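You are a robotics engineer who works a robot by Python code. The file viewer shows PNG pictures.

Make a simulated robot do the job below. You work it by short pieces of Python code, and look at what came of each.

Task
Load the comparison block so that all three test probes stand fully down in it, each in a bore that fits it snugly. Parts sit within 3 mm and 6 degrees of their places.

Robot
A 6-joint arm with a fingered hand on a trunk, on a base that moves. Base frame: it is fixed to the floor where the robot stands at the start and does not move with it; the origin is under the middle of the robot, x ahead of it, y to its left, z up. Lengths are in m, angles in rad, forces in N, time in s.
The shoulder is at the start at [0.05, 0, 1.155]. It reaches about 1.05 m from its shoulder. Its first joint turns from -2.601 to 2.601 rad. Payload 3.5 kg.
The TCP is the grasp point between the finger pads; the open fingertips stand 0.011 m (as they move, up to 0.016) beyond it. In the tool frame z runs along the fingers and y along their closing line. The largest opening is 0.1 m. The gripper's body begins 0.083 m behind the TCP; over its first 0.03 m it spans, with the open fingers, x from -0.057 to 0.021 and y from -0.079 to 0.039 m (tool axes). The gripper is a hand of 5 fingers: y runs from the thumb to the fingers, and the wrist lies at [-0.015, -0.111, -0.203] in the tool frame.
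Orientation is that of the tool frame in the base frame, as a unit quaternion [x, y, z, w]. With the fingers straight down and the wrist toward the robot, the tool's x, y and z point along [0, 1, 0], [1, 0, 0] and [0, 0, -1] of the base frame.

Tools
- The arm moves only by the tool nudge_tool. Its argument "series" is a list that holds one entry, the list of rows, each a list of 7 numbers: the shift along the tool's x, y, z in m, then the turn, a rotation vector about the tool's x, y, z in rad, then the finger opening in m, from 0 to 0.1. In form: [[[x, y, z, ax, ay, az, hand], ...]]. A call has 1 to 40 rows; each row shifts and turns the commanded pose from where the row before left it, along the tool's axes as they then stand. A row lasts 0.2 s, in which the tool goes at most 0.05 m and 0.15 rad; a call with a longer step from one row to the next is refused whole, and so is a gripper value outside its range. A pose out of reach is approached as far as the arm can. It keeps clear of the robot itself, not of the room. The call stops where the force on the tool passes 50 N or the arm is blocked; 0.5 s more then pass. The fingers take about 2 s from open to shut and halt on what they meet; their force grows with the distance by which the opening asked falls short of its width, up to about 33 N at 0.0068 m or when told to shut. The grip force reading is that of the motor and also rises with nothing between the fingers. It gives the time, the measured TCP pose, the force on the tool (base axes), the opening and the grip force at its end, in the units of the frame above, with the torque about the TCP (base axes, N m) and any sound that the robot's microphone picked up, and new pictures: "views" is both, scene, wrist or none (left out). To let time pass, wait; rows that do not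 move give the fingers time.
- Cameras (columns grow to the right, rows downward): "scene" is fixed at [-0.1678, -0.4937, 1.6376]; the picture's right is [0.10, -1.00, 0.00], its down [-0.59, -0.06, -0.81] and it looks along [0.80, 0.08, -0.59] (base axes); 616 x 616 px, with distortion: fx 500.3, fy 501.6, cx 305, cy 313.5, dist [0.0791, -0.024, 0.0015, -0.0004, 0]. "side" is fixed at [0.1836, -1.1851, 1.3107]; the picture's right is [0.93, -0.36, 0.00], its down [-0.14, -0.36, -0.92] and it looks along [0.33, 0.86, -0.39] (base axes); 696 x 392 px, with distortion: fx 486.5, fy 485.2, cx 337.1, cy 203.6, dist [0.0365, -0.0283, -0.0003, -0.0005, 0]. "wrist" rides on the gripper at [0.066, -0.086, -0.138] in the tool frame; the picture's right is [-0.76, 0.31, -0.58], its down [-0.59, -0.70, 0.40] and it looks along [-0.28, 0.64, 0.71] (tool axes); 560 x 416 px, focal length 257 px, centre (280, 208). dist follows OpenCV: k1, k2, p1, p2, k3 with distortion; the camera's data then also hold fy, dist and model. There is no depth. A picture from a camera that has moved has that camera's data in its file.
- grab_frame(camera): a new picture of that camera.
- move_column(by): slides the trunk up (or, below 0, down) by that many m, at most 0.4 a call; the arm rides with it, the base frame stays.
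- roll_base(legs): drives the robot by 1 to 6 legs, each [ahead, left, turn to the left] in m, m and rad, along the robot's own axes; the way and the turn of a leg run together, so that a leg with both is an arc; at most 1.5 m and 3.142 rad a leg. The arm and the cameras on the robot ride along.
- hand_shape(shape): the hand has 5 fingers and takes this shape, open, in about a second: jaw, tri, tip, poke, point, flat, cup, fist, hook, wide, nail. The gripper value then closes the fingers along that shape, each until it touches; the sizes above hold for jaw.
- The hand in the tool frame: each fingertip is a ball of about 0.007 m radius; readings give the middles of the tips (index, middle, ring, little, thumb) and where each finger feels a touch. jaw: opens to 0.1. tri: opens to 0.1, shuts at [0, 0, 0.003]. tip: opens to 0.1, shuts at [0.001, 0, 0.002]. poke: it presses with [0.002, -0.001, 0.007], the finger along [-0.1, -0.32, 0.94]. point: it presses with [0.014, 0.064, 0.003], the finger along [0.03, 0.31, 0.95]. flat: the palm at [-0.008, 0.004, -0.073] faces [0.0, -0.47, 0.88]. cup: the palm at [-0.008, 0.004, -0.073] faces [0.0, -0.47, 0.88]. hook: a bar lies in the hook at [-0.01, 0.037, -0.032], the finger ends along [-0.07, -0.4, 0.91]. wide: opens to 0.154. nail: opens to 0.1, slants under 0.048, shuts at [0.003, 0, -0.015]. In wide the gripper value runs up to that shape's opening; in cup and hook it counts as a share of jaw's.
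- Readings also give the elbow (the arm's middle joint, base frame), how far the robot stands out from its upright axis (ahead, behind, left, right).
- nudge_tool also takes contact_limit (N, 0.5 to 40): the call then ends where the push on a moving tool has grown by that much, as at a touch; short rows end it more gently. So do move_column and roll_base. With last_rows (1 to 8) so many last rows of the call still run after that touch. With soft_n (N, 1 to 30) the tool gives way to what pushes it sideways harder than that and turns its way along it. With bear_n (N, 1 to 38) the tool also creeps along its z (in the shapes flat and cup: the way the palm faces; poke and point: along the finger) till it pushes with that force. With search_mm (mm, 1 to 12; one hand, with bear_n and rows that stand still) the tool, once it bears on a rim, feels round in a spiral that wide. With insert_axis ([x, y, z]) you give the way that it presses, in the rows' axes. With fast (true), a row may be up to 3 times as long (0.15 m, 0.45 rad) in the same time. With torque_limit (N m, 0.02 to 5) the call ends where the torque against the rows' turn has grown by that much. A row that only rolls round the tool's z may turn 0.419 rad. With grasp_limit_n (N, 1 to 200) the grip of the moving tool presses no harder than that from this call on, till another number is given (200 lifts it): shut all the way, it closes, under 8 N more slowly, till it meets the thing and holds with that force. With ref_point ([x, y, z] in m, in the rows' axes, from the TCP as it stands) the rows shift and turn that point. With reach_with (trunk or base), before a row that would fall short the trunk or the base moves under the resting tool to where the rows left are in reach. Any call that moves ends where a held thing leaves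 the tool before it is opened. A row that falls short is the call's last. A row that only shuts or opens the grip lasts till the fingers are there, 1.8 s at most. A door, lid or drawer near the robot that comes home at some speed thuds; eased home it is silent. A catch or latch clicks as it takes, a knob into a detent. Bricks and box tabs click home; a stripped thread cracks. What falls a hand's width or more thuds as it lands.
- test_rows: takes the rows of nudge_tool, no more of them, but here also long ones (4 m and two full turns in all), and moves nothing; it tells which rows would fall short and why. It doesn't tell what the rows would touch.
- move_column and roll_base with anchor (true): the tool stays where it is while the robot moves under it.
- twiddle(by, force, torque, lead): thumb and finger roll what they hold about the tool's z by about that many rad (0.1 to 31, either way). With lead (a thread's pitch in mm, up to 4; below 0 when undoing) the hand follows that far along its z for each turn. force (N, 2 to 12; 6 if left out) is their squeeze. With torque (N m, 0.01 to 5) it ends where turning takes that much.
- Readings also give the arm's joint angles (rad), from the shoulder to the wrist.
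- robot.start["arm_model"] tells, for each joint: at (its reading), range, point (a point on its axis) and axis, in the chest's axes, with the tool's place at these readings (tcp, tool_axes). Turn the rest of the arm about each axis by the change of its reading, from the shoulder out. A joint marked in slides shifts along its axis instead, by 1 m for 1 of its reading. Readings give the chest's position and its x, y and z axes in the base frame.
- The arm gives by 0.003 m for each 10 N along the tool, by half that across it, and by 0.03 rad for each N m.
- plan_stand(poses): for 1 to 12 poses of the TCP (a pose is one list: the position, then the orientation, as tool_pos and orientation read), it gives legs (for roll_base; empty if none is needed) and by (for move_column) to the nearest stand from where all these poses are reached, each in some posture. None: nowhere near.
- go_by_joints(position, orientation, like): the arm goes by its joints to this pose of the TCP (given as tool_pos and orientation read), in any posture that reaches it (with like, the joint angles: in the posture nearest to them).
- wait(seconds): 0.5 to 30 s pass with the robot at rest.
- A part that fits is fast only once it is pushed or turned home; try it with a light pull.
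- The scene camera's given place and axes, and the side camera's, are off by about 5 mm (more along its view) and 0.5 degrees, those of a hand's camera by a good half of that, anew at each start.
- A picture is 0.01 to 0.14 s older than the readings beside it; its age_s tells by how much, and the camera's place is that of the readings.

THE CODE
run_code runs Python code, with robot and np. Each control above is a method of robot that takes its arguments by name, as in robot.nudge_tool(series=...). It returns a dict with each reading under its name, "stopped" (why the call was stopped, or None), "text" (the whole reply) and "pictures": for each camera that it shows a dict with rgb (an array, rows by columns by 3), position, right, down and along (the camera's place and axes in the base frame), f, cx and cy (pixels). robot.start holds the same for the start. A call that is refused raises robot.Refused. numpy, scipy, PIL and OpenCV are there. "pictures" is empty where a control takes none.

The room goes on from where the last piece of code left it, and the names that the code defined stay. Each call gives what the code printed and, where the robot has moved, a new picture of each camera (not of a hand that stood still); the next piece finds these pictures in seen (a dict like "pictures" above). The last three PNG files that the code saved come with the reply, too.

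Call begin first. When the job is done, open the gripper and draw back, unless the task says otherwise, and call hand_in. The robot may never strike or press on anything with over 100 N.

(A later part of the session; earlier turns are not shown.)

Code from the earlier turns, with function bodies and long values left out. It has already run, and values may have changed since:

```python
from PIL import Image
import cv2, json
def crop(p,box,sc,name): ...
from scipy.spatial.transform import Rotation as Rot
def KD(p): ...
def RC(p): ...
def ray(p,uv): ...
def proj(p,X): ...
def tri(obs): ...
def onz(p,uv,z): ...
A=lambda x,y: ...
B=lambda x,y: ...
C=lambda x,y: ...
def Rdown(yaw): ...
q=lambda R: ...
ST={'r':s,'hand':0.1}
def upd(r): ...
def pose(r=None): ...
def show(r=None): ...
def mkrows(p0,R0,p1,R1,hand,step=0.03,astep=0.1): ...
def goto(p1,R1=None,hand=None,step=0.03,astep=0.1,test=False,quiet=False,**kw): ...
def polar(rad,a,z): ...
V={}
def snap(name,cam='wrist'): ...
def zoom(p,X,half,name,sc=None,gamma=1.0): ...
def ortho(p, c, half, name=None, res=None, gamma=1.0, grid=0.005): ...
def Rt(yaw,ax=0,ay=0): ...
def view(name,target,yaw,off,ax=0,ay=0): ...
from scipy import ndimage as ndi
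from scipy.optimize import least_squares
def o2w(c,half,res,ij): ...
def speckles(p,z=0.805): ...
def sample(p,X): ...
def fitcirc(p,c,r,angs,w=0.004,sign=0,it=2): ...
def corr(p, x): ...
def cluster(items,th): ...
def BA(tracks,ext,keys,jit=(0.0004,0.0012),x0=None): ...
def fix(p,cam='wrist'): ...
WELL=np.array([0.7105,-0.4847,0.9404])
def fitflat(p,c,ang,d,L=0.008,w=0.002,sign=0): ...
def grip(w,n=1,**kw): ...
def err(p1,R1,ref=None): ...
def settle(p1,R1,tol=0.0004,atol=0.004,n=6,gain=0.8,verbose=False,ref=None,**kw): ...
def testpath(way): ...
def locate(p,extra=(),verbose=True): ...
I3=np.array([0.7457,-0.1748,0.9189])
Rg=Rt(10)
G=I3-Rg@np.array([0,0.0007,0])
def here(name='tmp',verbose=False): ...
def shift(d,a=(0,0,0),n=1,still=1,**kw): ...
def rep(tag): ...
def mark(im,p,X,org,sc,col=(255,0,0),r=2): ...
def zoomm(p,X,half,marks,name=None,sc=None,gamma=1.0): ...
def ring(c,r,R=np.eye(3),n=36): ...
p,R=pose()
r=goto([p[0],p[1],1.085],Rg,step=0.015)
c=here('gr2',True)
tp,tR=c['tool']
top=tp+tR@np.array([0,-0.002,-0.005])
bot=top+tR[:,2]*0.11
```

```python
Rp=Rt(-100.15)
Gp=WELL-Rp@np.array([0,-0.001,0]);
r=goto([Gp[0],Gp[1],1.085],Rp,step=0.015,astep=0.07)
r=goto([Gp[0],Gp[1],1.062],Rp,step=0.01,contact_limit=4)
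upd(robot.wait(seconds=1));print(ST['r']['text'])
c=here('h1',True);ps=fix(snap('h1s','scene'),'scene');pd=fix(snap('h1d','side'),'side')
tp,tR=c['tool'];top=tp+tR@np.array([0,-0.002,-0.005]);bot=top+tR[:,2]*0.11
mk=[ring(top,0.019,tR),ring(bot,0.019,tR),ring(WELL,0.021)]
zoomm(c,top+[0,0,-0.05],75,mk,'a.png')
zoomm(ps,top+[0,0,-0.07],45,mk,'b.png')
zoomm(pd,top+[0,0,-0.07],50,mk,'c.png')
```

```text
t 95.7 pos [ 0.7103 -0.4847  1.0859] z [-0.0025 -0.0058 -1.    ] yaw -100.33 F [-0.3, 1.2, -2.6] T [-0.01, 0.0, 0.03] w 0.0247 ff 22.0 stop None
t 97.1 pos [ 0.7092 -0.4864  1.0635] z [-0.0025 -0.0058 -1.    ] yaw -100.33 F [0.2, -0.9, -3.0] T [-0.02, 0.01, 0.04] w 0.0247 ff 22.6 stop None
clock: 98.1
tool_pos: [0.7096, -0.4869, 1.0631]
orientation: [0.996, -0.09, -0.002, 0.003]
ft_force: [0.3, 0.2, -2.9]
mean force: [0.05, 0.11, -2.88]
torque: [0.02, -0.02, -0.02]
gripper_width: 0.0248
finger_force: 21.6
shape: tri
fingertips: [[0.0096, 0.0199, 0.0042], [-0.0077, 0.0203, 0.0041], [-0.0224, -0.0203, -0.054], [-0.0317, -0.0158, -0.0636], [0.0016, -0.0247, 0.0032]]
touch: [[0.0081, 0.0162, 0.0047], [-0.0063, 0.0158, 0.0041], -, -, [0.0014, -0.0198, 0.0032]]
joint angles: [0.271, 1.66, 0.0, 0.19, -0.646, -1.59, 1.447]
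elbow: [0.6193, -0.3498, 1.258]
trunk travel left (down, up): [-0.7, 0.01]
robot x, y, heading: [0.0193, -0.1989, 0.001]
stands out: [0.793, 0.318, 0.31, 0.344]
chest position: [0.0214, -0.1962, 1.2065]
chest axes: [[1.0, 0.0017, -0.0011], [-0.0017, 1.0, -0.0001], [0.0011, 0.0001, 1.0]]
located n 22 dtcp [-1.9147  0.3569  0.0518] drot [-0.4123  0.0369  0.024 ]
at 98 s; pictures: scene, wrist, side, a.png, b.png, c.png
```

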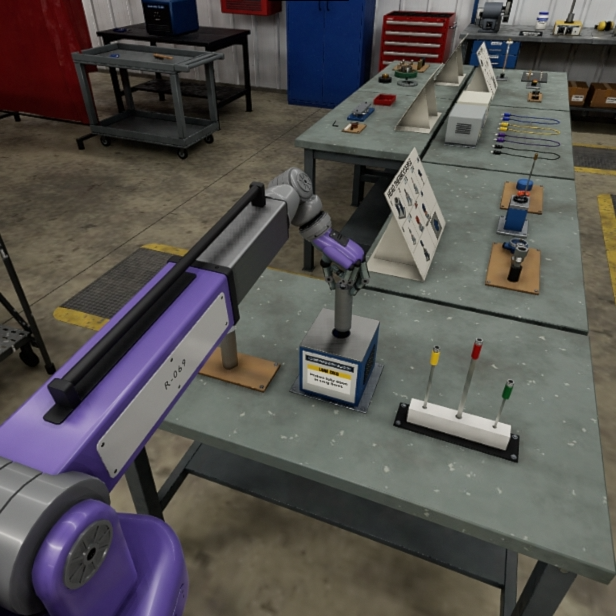

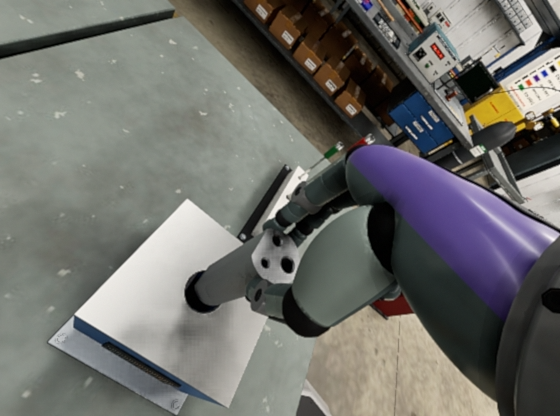

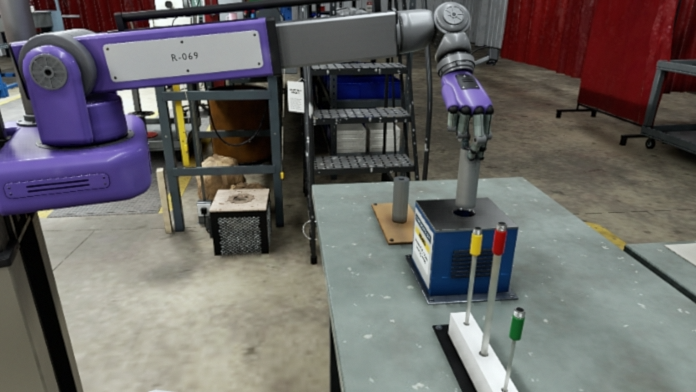

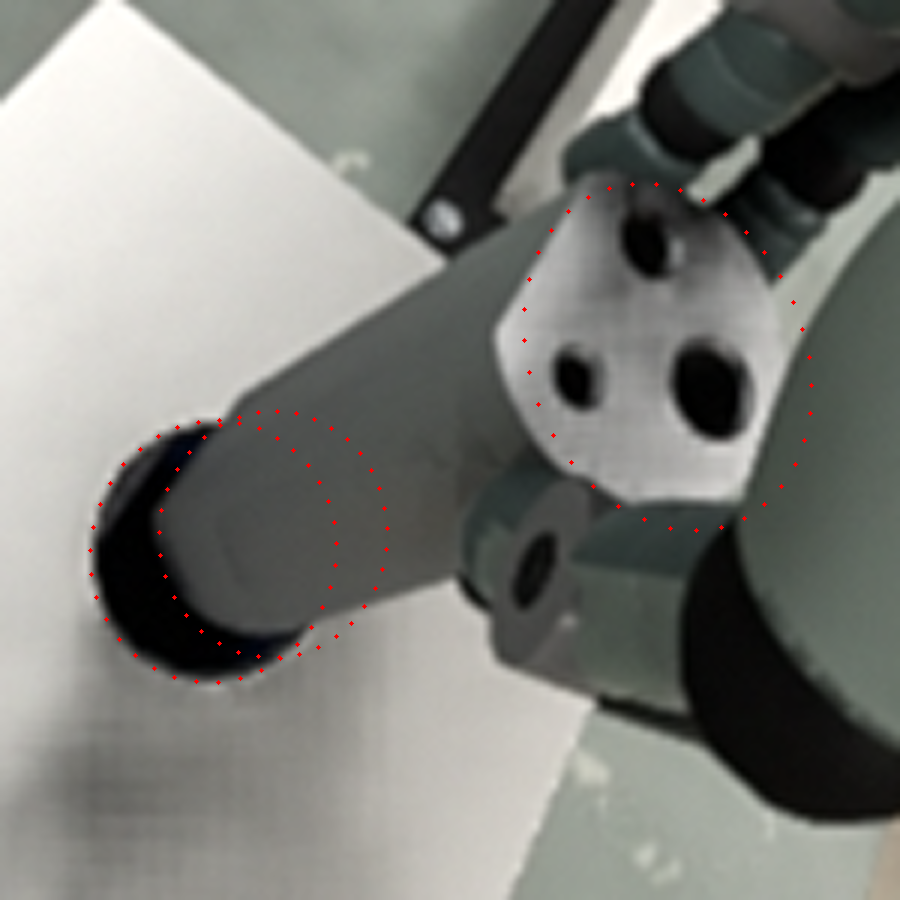

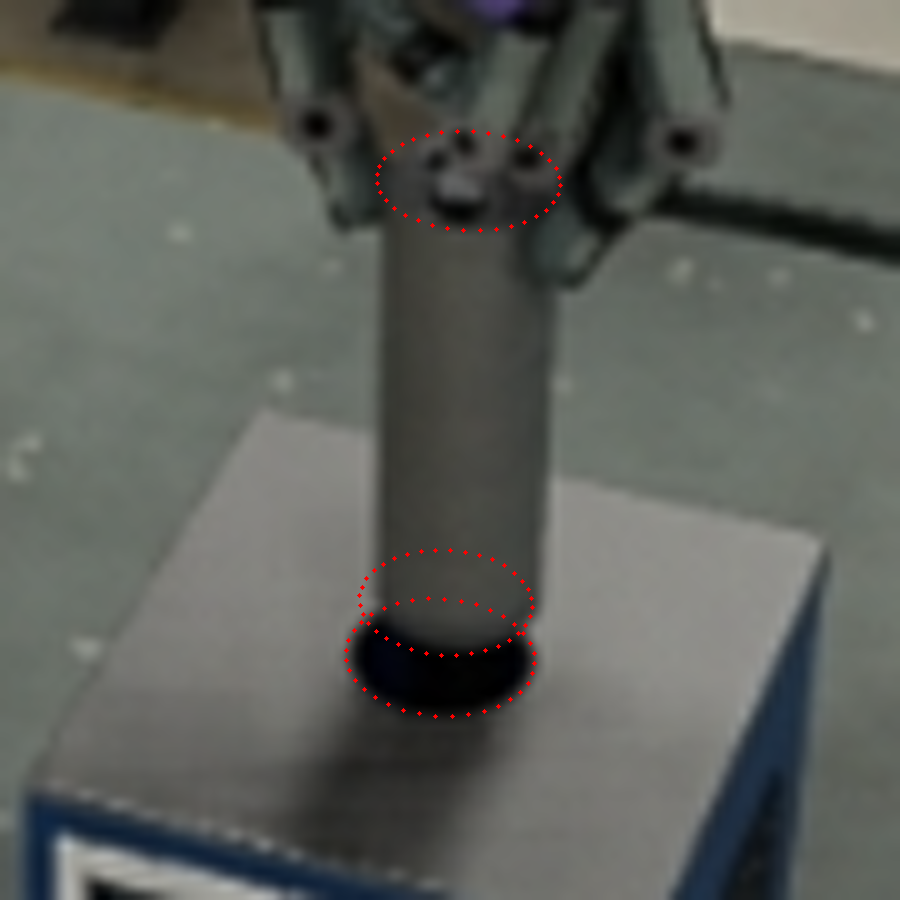

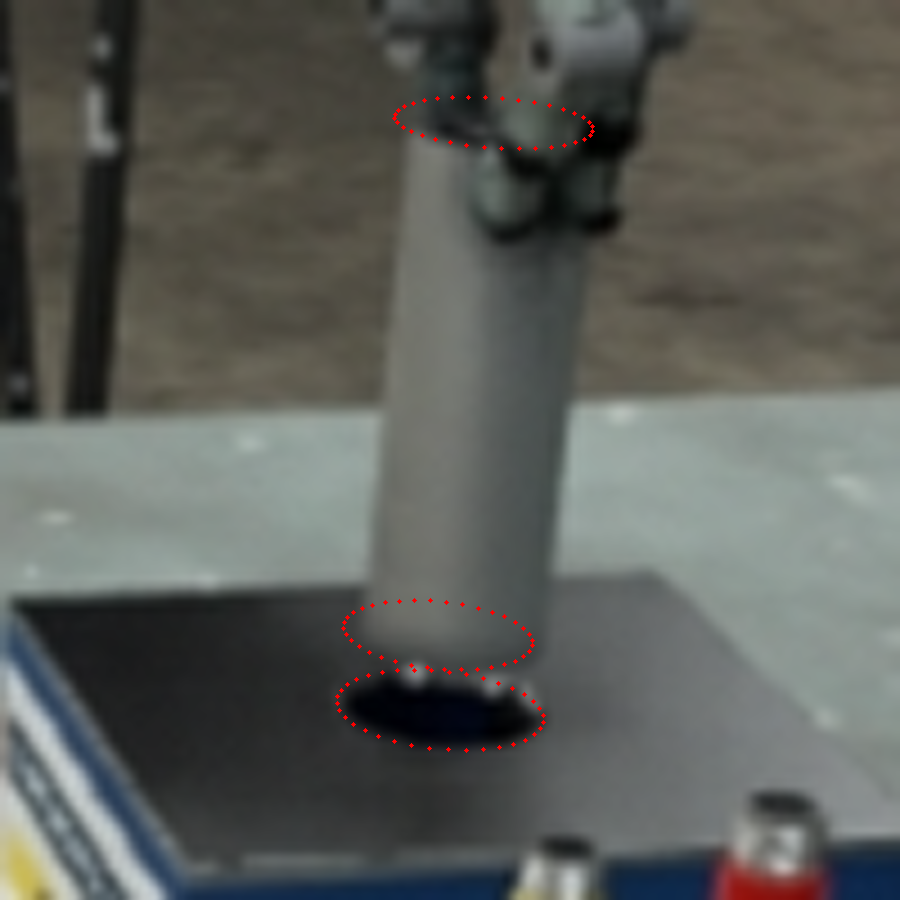

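```python
def Dring(r,fl,n=72):
    a=np.linspace(0,2*np.pi,n,endpoint=False);return np.c_[np.minimum(r*np.cos(a),fl),r*np.sin(a),np.zeros(n)]
def insR(x): return Rot.from_rotvec([x[3],x[4],0]).as_matrix()@Rot.from_rotvec([0,0,x[5]]).as_matrix()
def edge_find(p,uv,nrm,w):
    t=np.linspace(-w,w,int(w*10)+1);Pn=uv[:,None]+t[None,:,None]*nrm[:,None]
    g=(p['rgb'].astype(float)/255)**1.0
    s_=np.stack([ndi.map_coordinates(g[...,k],[Pn[...,1],Pn[...,0]],order=3,mode='nearest') for k in range(3)],-1)
    m=ndi.gaussian_filter1d(np.linalg.norm(np.gradient(s_,axis=1),axis=-1),1.5,axis=1);k=m.argmax(1)
    ok=(k>0)&(k<len(t)-1)&(m.max(1)>0.004)
    return Pn[np.arange(len(uv)),k],ok
RI=0.0189
def ins_edges(x,p,wrist,zlo):
    R=insR(x);D=Dring(RI,0.015,360);out=[]
    cl=R.T@(p['position']-x[:3]);ang=np.arctan2(*np.array([D[:,1]-cl[1],D[:,0]-cl[0]]))
    a0=np.arctan2(-cl[1],-cl[0]);da=(ang-a0+np.pi)%(2*np.pi)-np.pi
    for i in (da.argmin(),da.argmax()):
        for z in np.linspace(-0.028,zlo,22): out.append((D[i]+[0,0,z],np.array([0,0,1.])))
    if wrist:
        for y in np.linspace(-0.009,0.009,10): out.append((np.array([0.015,y,0]),np.array([0,1.,0])))
        for a in np.radians(np.r_[np.arange(42,85,4),np.arange(205,240,4)]): out.append((RI*np.array([np.cos(a),np.sin(a),0]),np.array([-np.sin(a),np.cos(a),0])))
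    return np.array([o[0] for o in out]),np.array([o[1] for o in out])
def fit_ins(x,cams,zlo=-0.104):
    x=np.array(x,float)
    for w in (5,3,2,1.5):
        ob=[]
        for p,wr in cams:
            L,T=ins_edges(x,p,wr,zlo);R=insR(x);uv=proj(p,x[:3]+L@R.T);t=proj(p,x[:3]+(L+T*0.0005)@R.T)-uv
            t/=np.linalg.norm(t,axis=1,keepdims=True);n=np.c_[-t[:,1],t[:,0]]
            e,ok=edge_find(p,uv,n,w*(1.2 if wr else 0.8));ob.append((p,L[ok],e[ok],n[ok]))
        f=lambda x:np.concatenate([((proj(p,x[:3]+L@insR(x).T)-e)*n).sum(1) for p,L,e,n in ob])
        sol=least_squares(f,x,x_scale=[.001]*3+[.01]*3,loss='cauchy',f_scale=0.4);x=sol.x
    print('top',x[:3],'bot',x[:3]-insR(x)[:,2]*0.11,'tilt',np.degrees(x[3:5]),'flat',np.degrees(x[5]),'res',np.median(np.abs(sol.fun)))
    return x
def draw_ins(x,cams,name):
    R=insR(x);D=Dring(RI,0.015,40)
    mk=[x[:3]+D@R.T,x[:3]+(D+[0,0,-0.11])@R.T]
    ims=[zoomm(p,x[:3]+[0,0,-0.05],(75 if wr else 50),mk,sc=(4 if wr else 6)) for p,wr in cams]
    Image.fromarray(np.hstack(ims)).save(name)
cams=[(c,1),(ps,0),(pd,0)]
xi=fit_ins(np.r_[top+[0.002,0,-0.001],0,0,np.radians(-15.2)],cams);draw_ins(xi,cams,'a.png')
print(WELL, 'in tool',tR.T@(xi[:3]-tp))
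```

```text
top [ 0.711  -0.4855  1.0667] bot [ 0.7096 -0.4882  0.9567] tilt [-1.415   0.7736] flat -16.592255717806943 res 0.15728972600900432
[ 0.7105 -0.4847  0.9404] in tool [ 0.0031 -0.0016 -0.0036]
at 98 s; pictures: a.png
```

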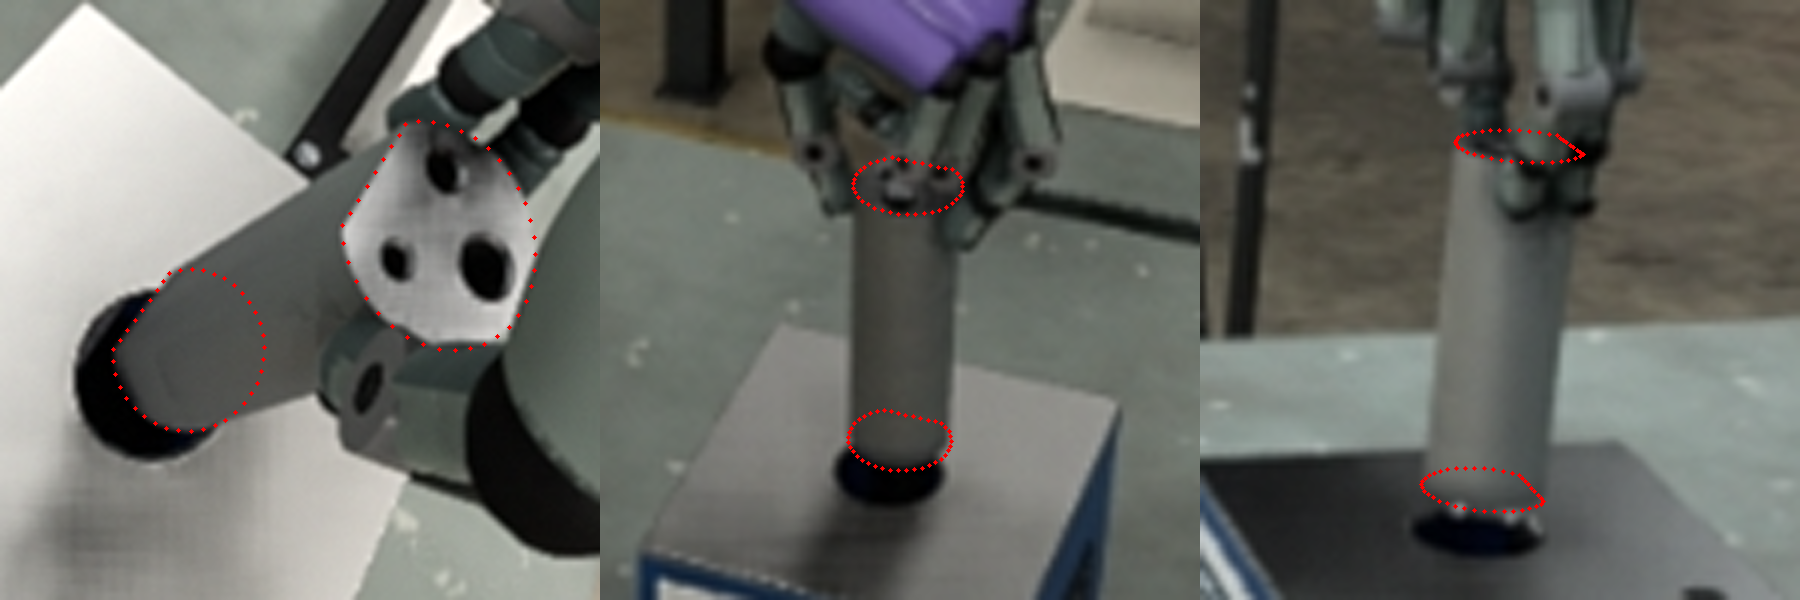

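```python
def correct_ins(xi,tp,ztop,**kw):
    Rw=Rot.from_rotvec([0,0,np.radians(-15.2)]).as_matrix()@insR(xi).T
    tgt=np.array([WELL[0],WELL[1],ztop]);ntp=tgt+Rw@(tp-xi[:3])
    print('move',(ntp-tp)*1000,np.degrees(Rot.from_matrix(Rw).as_rotvec()))
    return shift(ntp-tp,Rot.from_matrix(Rw).as_rotvec(),n=3,still=2,**kw)
def meas_ins(x0,zlo=-0.104):
    global c,ps,pd,cams,tp,tR
    c=here('h',True);ps=fix(snap('hs','scene'),'scene');pd=fix(snap('hd','side'),'side');cams=[(c,1),(ps,0),(pd,0)]
    tp,tR=c['tool'];x=fit_ins(x0,cams,zlo);draw_ins(x,cams,'a.png');print('in tool',tR.T@(x[:3]-tp),'bot-well',(x[:3]-insR(x)[:,2]*0.11-WELL)*1000);return x
correct_ins(xi,tp,1.055,contact_limit=4);show()
xi=meas_ins([WELL[0],WELL[1],1.055,0,0,np.radians(-15.2)])
```

```text
move [ -0.4682   0.8104 -11.7675] [ 1.4243 -0.7563  1.3922]
t 99.2 pos [ 0.7104 -0.486   1.0506] z [ 0.0161  0.0268 -0.9995] yaw -98.82 F [0.3, 0.8, -3.5] T [0.0, 0.04, -0.03] w 0.0248 ff 22.5 stop None
located n 23 dtcp [-0.2209  1.6864 -0.3167] drot [ 0.7513 -0.7252 -1.215 ]
top [ 0.7105 -0.4854  1.0542] bot [ 0.7112 -0.4847  0.9442] tilt [ 0.3662 -0.3929] flat -15.073693087568302 res 0.19045127305541754
in tool [ 0.0005  0.0009 -0.0039] bot-well [ 0.732  -0.0032  3.7842]
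at 99 s; pictures: scene, wrist, side, a.png
```

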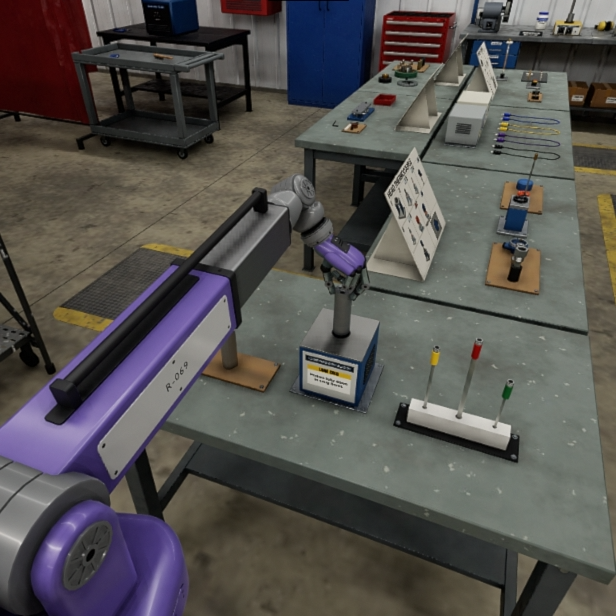

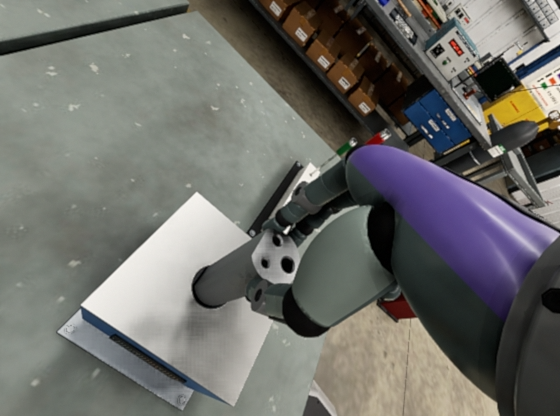

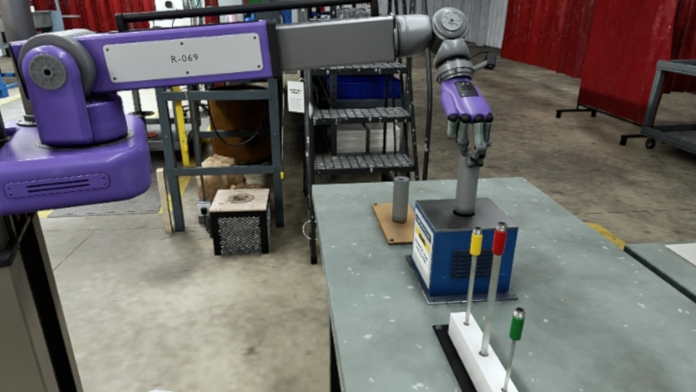

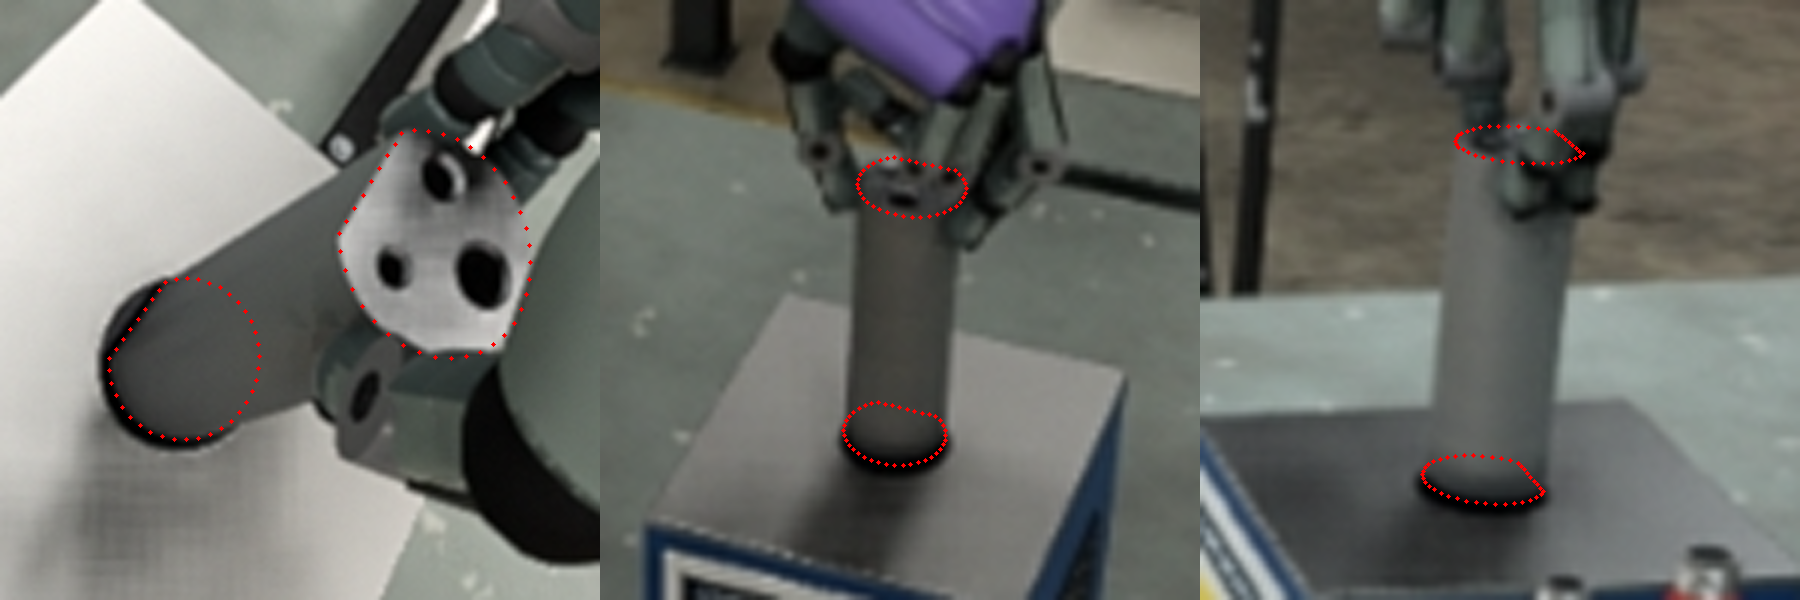

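```python
print(robot.grab_frame(camera='wrist').keys())
ms=[];ts=[]
for k in ['i%d'%i for i in range(1,9)]+['j1','j2','pg2']:
    p=V[k];tp_,tR_=p['tool'];ms.append(tR_.T@RC(p).T);ts.append(tR_.T@(p['position']-tp_))
MR=Rot.from_matrix(np.array(ms)).mean().as_matrix();MT=np.median(ts,0);print(MT,np.std(ts,0))
_snap=snap
def snap(name,cam='wrist'):
    p=_snap(name,cam)
    if cam=='wrist':
        tR=RC(p).T@MR.T;p['tool']=(p['position']-tR@MT,tR)
    return p
r=shift([-0.0004,0,-0.02],n=10,still=2,contact_limit=6);print(r['text'])
xi=meas_ins([WELL[0],WELL[1],pose()[0][2]+0.0037,0,0,np.radians(-15.2)],zlo=-0.085)
```

```text
dict_keys(['stopped', 'text', 'taken', 'pictures'])
[ 0.0657 -0.0871 -0.1382] [0.0009 0.001  0.0006]
clock: 101.8
tool_pos: [0.7081, -0.4856, 1.0316]
orientation: [0.997, -0.077, 0.007, -0.014]
ft_force: [0.9, -0.4, -2.6]
mean force: [0.2, -0.1, -2.69]
torque: [-0.01, -0.03, 0.01]
gripper_width: 0.0252
finger_force: 21.8
shape: tri
fingertips: [[0.0096, 0.0199, 0.0042], [-0.0077, 0.0203, 0.0041], [-0.0224, -0.0203, -0.054], [-0.0317, -0.0158, -0.0636], [0.0, -0.025, 0.0036]]
touch: [[0.0083, 0.0162, 0.0041], [-0.006, 0.0163, 0.0054], -, -, [0.0, -0.0193, 0.0032]]
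joint angles: [0.281, 1.62, 0.0, 0.182, -0.611, -1.527, 1.449]
elbow: [0.6109, -0.3498, 1.2346]
joints allow a turn about the tool's z of: [0.873, -3.491]
trunk travel left (down, up): [-0.7, 0.01]
robot x, y, heading: [0.0193, -0.1989, 0.001]
stands out: [0.785, 0.318, 0.31, 0.345]
chest position: [0.0214, -0.1962, 1.2065]
chest axes: [[1.0, 0.0017, -0.0011], [-0.0017, 1.0, -0.0001], [0.0011, 0.0001, 1.0]]
located n 20 dtcp [-0.8648 -0.1121  1.402 ] drot [-0.4844  0.6641  0.4622]
top [ 0.7081 -0.4848  1.0359] bot [ 0.7105 -0.4845  0.9259] tilt [ 0.2052 -1.2322] flat -18.510363898527345 res 0.1646432727233984
in tool [ 0.0006 -0.0027 -0.0052] bot-well [  0.0128   0.249  -14.5155]
at 102 s; pictures: scene, wrist, side, a.png
```

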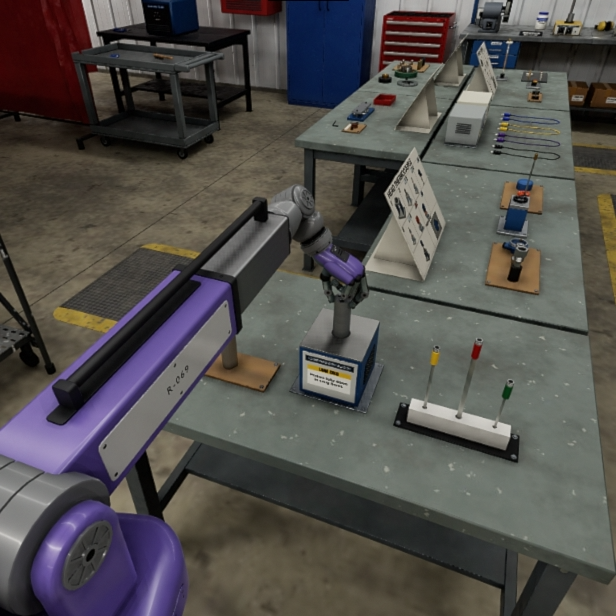

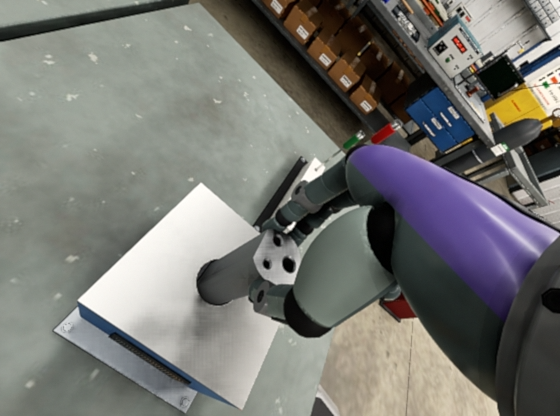

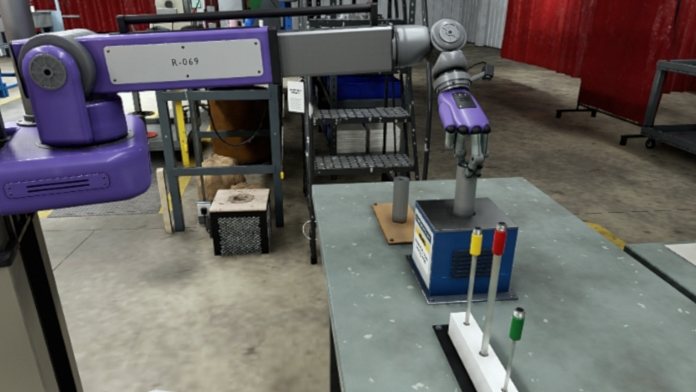

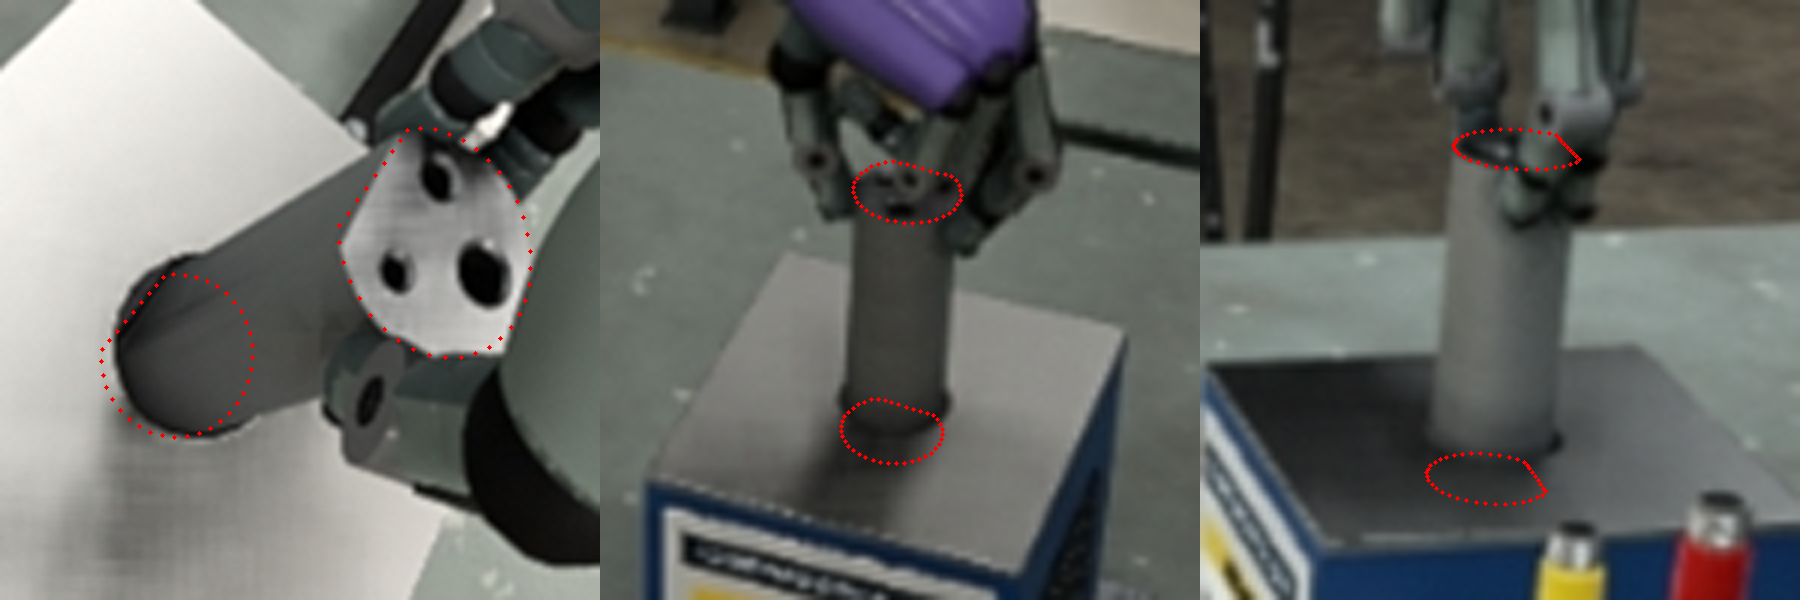

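```python
r=shift([0.002,0,-0.01],n=4,still=3,contact_limit=6);show();print(r.get('mean force'))
for i in range(3):
    p,R=pose();d=np.array([0.7104,-0.4858,0])-p;d[2]=-0.019;d[:2]*=0.6
    r=shift(d,n=6,still=3,contact_limit=7);show();print(r.get('mean force'))
    if r['stopped']:break
print(r['text'])
```

```text
t 103.4 pos [ 0.7106 -0.4853  1.0198] z [ 0.0161  0.0268 -0.9995] yaw -98.82 F [-0.4, 1.3, -2.5] T [0.0, 0.02, 0.02] w 0.0252 ff 22.4 stop None
[0.06, 0.06, -2.47]
t 105.5 pos [ 0.7106 -0.4864  1.0019] z [ 0.0161  0.0268 -0.9995] yaw -98.82 F [-0.3, 1.3, -2.3] T [0.05, 0.03, -0.03] w 0.0254 ff 22.5 stop None
[-0.27, 0.85, -2.28]
t 107.5 pos [ 0.7111 -0.4869  0.983 ] z [ 0.0161  0.0268 -0.9995] yaw -98.82 F [-0.3, 1.2, -1.5] T [-0.02, 0.01, -0.01] w 0.0257 ff 22.0 stop None
[-0.81, 0.12, -1.44]
t 109.5 pos [ 0.7101 -0.4848  0.9636] z [ 0.016   0.0248 -0.9996] yaw -98.94 F [0.0, -0.1, -1.6] T [-0.07, 0.01, -0.02] w 0.0256 ff 22.0 stop None
[-0.13, -0.77, -2.67]
clock: 109.5
tool_pos: [0.7101, -0.4848, 0.9636]
orientation: [0.997, -0.078, 0.007, -0.013]
ft_force: [0.0, -0.1, -1.6]
mean force: [-0.13, -0.77, -2.67]
torque: [-0.07, 0.01, -0.02]
gripper_width: 0.0256
finger_force: 22.0
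shape: tri
fingertips: [[0.0082, 0.0218, 0.0041], [-0.0083, 0.0203, 0.0041], [-0.0224, -0.0203, -0.054], [-0.0317, -0.0158, -0.0636], [0.0008, -0.0243, 0.0027]]
touch: [[0.006, 0.0173, 0.0043], [-0.0067, 0.0167, 0.0032], -, -, [-0.0002, -0.0203, 0.0034]]
joint angles: [0.279, 1.517, 0.0, 0.183, -0.618, -1.443, 1.51]
elbow: [0.6058, -0.351, 1.1748]
joints allow a turn about the tool's z of: [1.047, -3.665]
trunk travel left (down, up): [-0.7, 0.01]
robot x, y, heading: [0.0193, -0.1989, 0.001]
stands out: [0.788, 0.318, 0.31, 0.345]
chest position: [0.0208, -0.1968, 1.2054]
chest axes: [[1.0, 0.0017, -0.0011], [-0.0017, 1.0, 0.0], [0.0011, 0.0, 1.0]]
at 110 s; pictures: scene, wrist, side
```

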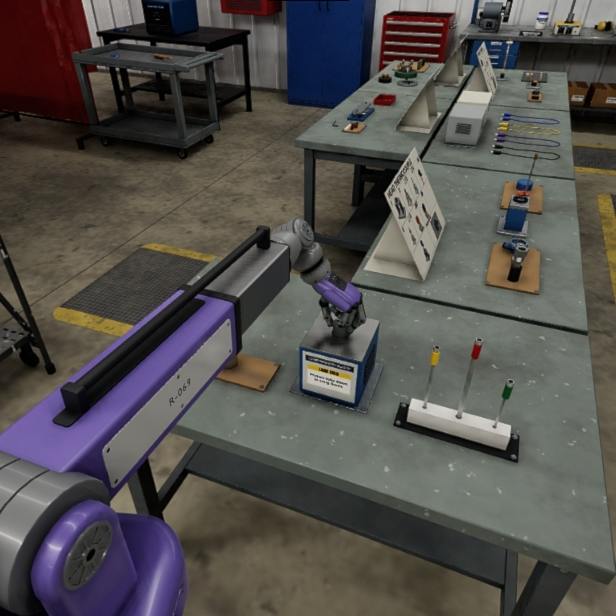

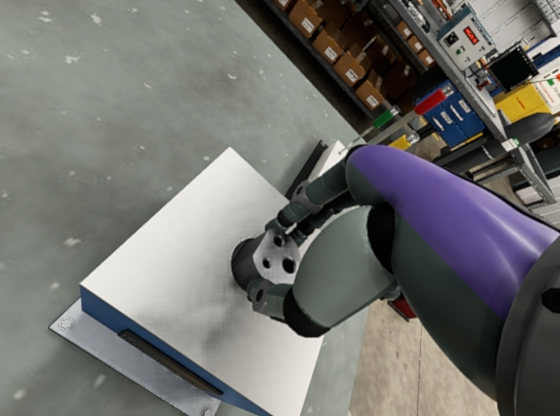

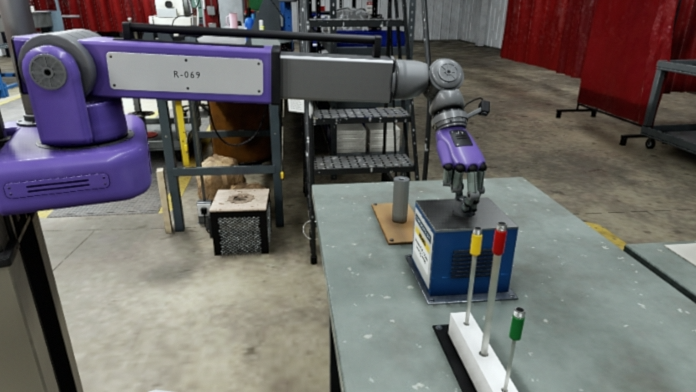

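```python
r=shift([0,0,-0.016],n=10,still=3,contact_limit=5);print(r['text'])
r=upd(robot.wait(seconds=0.6));print(r['text'])
pd=fix(snap('hd','side'),'side');zoom(pd,WELL,35,'a.png')
```

```text
clock: 112.1
tool_pos: [0.7102, -0.4854, 0.9523]
orientation: [0.997, -0.078, 0.007, -0.013]
ft_force: [0.7, 0.1, -2.5]
torque: [-0.06, -0.02, 0.01]
gripper_width: 0.0242
finger_force: 22.0
shape: tri
fingertips: [[0.0082, 0.0218, 0.0041], [-0.0093, 0.0205, 0.0025], [-0.0224, -0.0203, -0.054], [-0.0317, -0.0158, -0.0636], [0.0007, -0.0239, 0.0031]]
touch: [[0.0067, 0.0163, 0.0038], [-0.0084, 0.0152, 0.0035], -, -, [-0.0005, -0.0196, 0.0032]]
joint angles: [0.279, 1.501, 0.0, 0.185, -0.62, -1.431, 1.52]
elbow: [0.6124, -0.3499, 1.1671]
joints allow a turn about the tool's z of: [1.047, -3.665]
trunk travel left (down, up): [-0.701, 0.009]
robot x, y, heading: [0.0193, -0.1989, 0.001]
stands out: [0.788, 0.318, 0.31, 0.345]
chest position: [0.0208, -0.1967, 1.2053]
chest axes: [[1.0, 0.0017, -0.0011], [-0.0017, 1.0, -0.0001], [0.0011, 0.0001, 1.0]]
stopped in row 10: the force on the tool changed by as much as was asked; the commanded pose now lies on the row's line, as far along as the tool got
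clock: 112.7
tool_pos: [0.7102, -0.4854, 0.9524]
orientation: [0.997, -0.077, 0.008, -0.013]
ft_force: [0.0, -0.6, -2.2]
mean force: [0.23, -0.65, -2.47]
torque: [-0.11, -0.01, 0.0]
gripper_width: 0.0242
finger_force: 22.3
shape: tri
fingertips: [[0.0082, 0.0218, 0.0041], [-0.0093, 0.0205, 0.0025], [-0.0224, -0.0203, -0.054], [-0.0317, -0.0158, -0.0636], [0.0007, -0.0239, 0.0031]]
touch: [[0.0058, 0.0171, 0.004], [-0.0076, 0.0164, 0.0039], -, -, [0.0001, -0.0205, 0.0033]]
joint angles: [0.279, 1.501, 0.0, 0.185, -0.62, -1.431, 1.52]
elbow: [0.6124, -0.3499, 1.1671]
trunk travel left (down, up): [-0.701, 0.009]
robot x, y, heading: [0.0193, -0.1989, 0.001]
stands out: [0.788, 0.318, 0.31, 0.345]
chest position: [0.0208, -0.1967, 1.2054]
chest axes: [[1.0, 0.0017, -0.0011], [-0.0017, 1.0, -0.0001], [0.0011, 0.0001, 1.0]]
a.png origin 428 177 scale 12
at 113 s; pictures: scene, wrist, side, a.png
```

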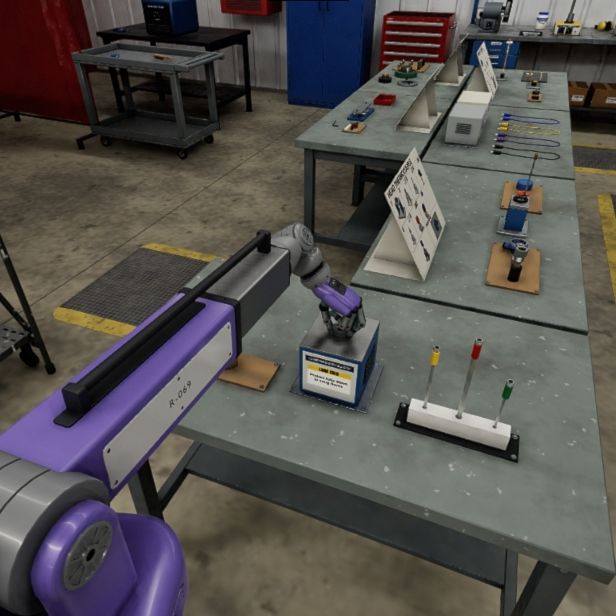

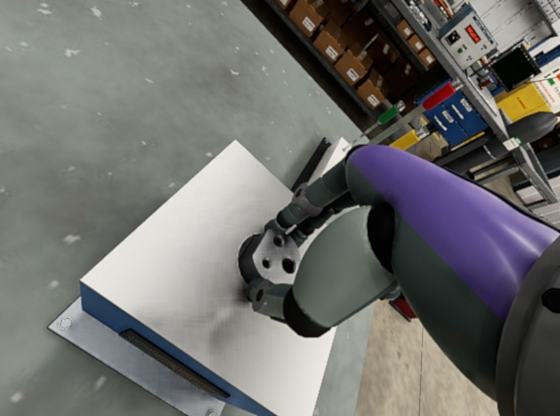

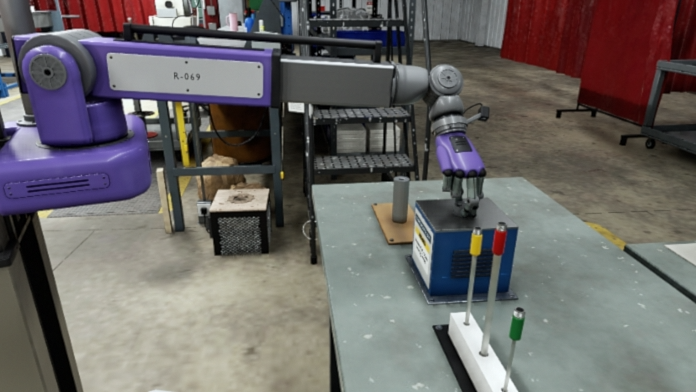

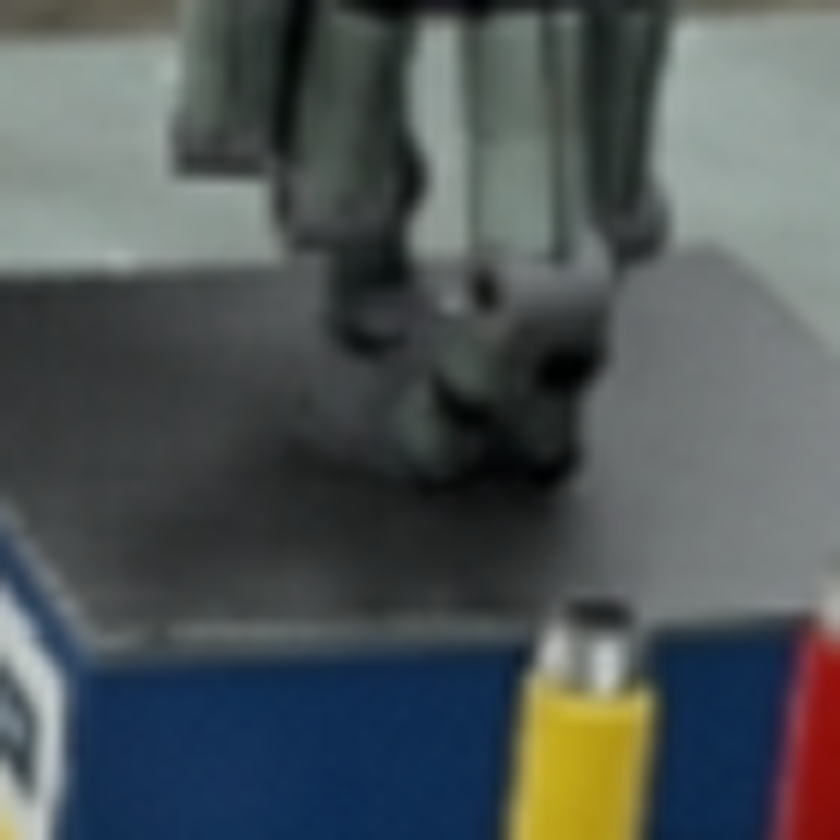

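```python
for g in (6,3,1.5,1):
    r=grip(0.0,4,grasp_limit_n=g);print(g,r['gripper_width'],r['finger_force'],r.get('mean force'),[l for l in r['text'].split('\n') if 'sound' in l or 'heard' in l],r['stopped'])
r=grip(0.055,3);print(r['text'])
r=shift([0,0,0.05],n=5,contact_limit=5);show()
view('k1',[WELL[0],WELL[1],0.95],-60,[0.05,0.0,0.05])
c=locate(V['k1']);ortho(c,[WELL[0],WELL[1],0.95],0.03,'a.png')
pd=fix(snap('hd','side'),'side');zoom(pd,WELL,35,'b.png')
```

```text
6 0.0269 5.6 [-0.01, -0.48, -1.4] [] None
3 0.0297 3.0 [0.36, -0.46, -0.9] [] None
1.5 0.0275 1.6 [0.44, -0.61, -0.1] [] None
1 0.0295 0.8 [0.68, -0.89, -0.02] [] None
clock: 119.0
tool_pos: [0.7098, -0.4855, 0.9528]
orientation: [0.997, -0.077, 0.007, -0.013]
ft_force: [0.4, -1.5, 1.4]
mean force: [0.13, -0.24, 1.29]
torque: [-0.08, 0.03, -0.02]
gripper_width: 0.0553
finger_force: 0.1
shape: tri
fingertips: [[0.0095, 0.0346, 0.0042], [-0.0088, 0.034, 0.0047], [-0.0244, -0.0172, -0.0409], [-0.0329, -0.0165, -0.0489], [0.0003, -0.0362, 0.0023]]
touch: [-, [-0.0119, 0.0358, 0.0117], -, -, -]
joint angles: [0.279, 1.501, 0.0, 0.185, -0.62, -1.431, 1.518]
elbow: [0.6124, -0.3499, 1.1671]
joints allow a turn about the tool's z of: [1.047, -3.665]
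trunk travel left (down, up): [-0.701, 0.009]
robot x, y, heading: [0.0193, -0.1989, 0.001]
stands out: [0.788, 0.318, 0.31, 0.353]
chest position: [0.0204, -0.1966, 1.2054]
chest axes: [[1.0, 0.0017, -0.0007], [-0.0017, 1.0, -0.0002], [0.0007, 0.0002, 1.0]]
t 121.4 pos [ 0.7098 -0.485   1.0011] z [ 0.0181  0.0267 -0.9995] yaw -98.71 F [0.3, 0.5, -0.2] T [0.01, 0.0, 0.03] w 0.0552 ff 0.0 stop None
t 123.2 pos [ 0.6685 -0.5086  1.0008] z [-0.0048 -0.0054 -1.    ] yaw -60.09 F [-0.4, 0.4, -0.7] T [0.04, 0.03, 0.0] w 0.0552 ff 0.1 stop None
located n 19 dtcp [-0.2461 -0.8398 -0.186 ] drot [-0.2424  0.2304  0.8287]
b.png origin 428 177 scale 12
at 124 s; pictures: scene, wrist, side, a.png, b.png
```

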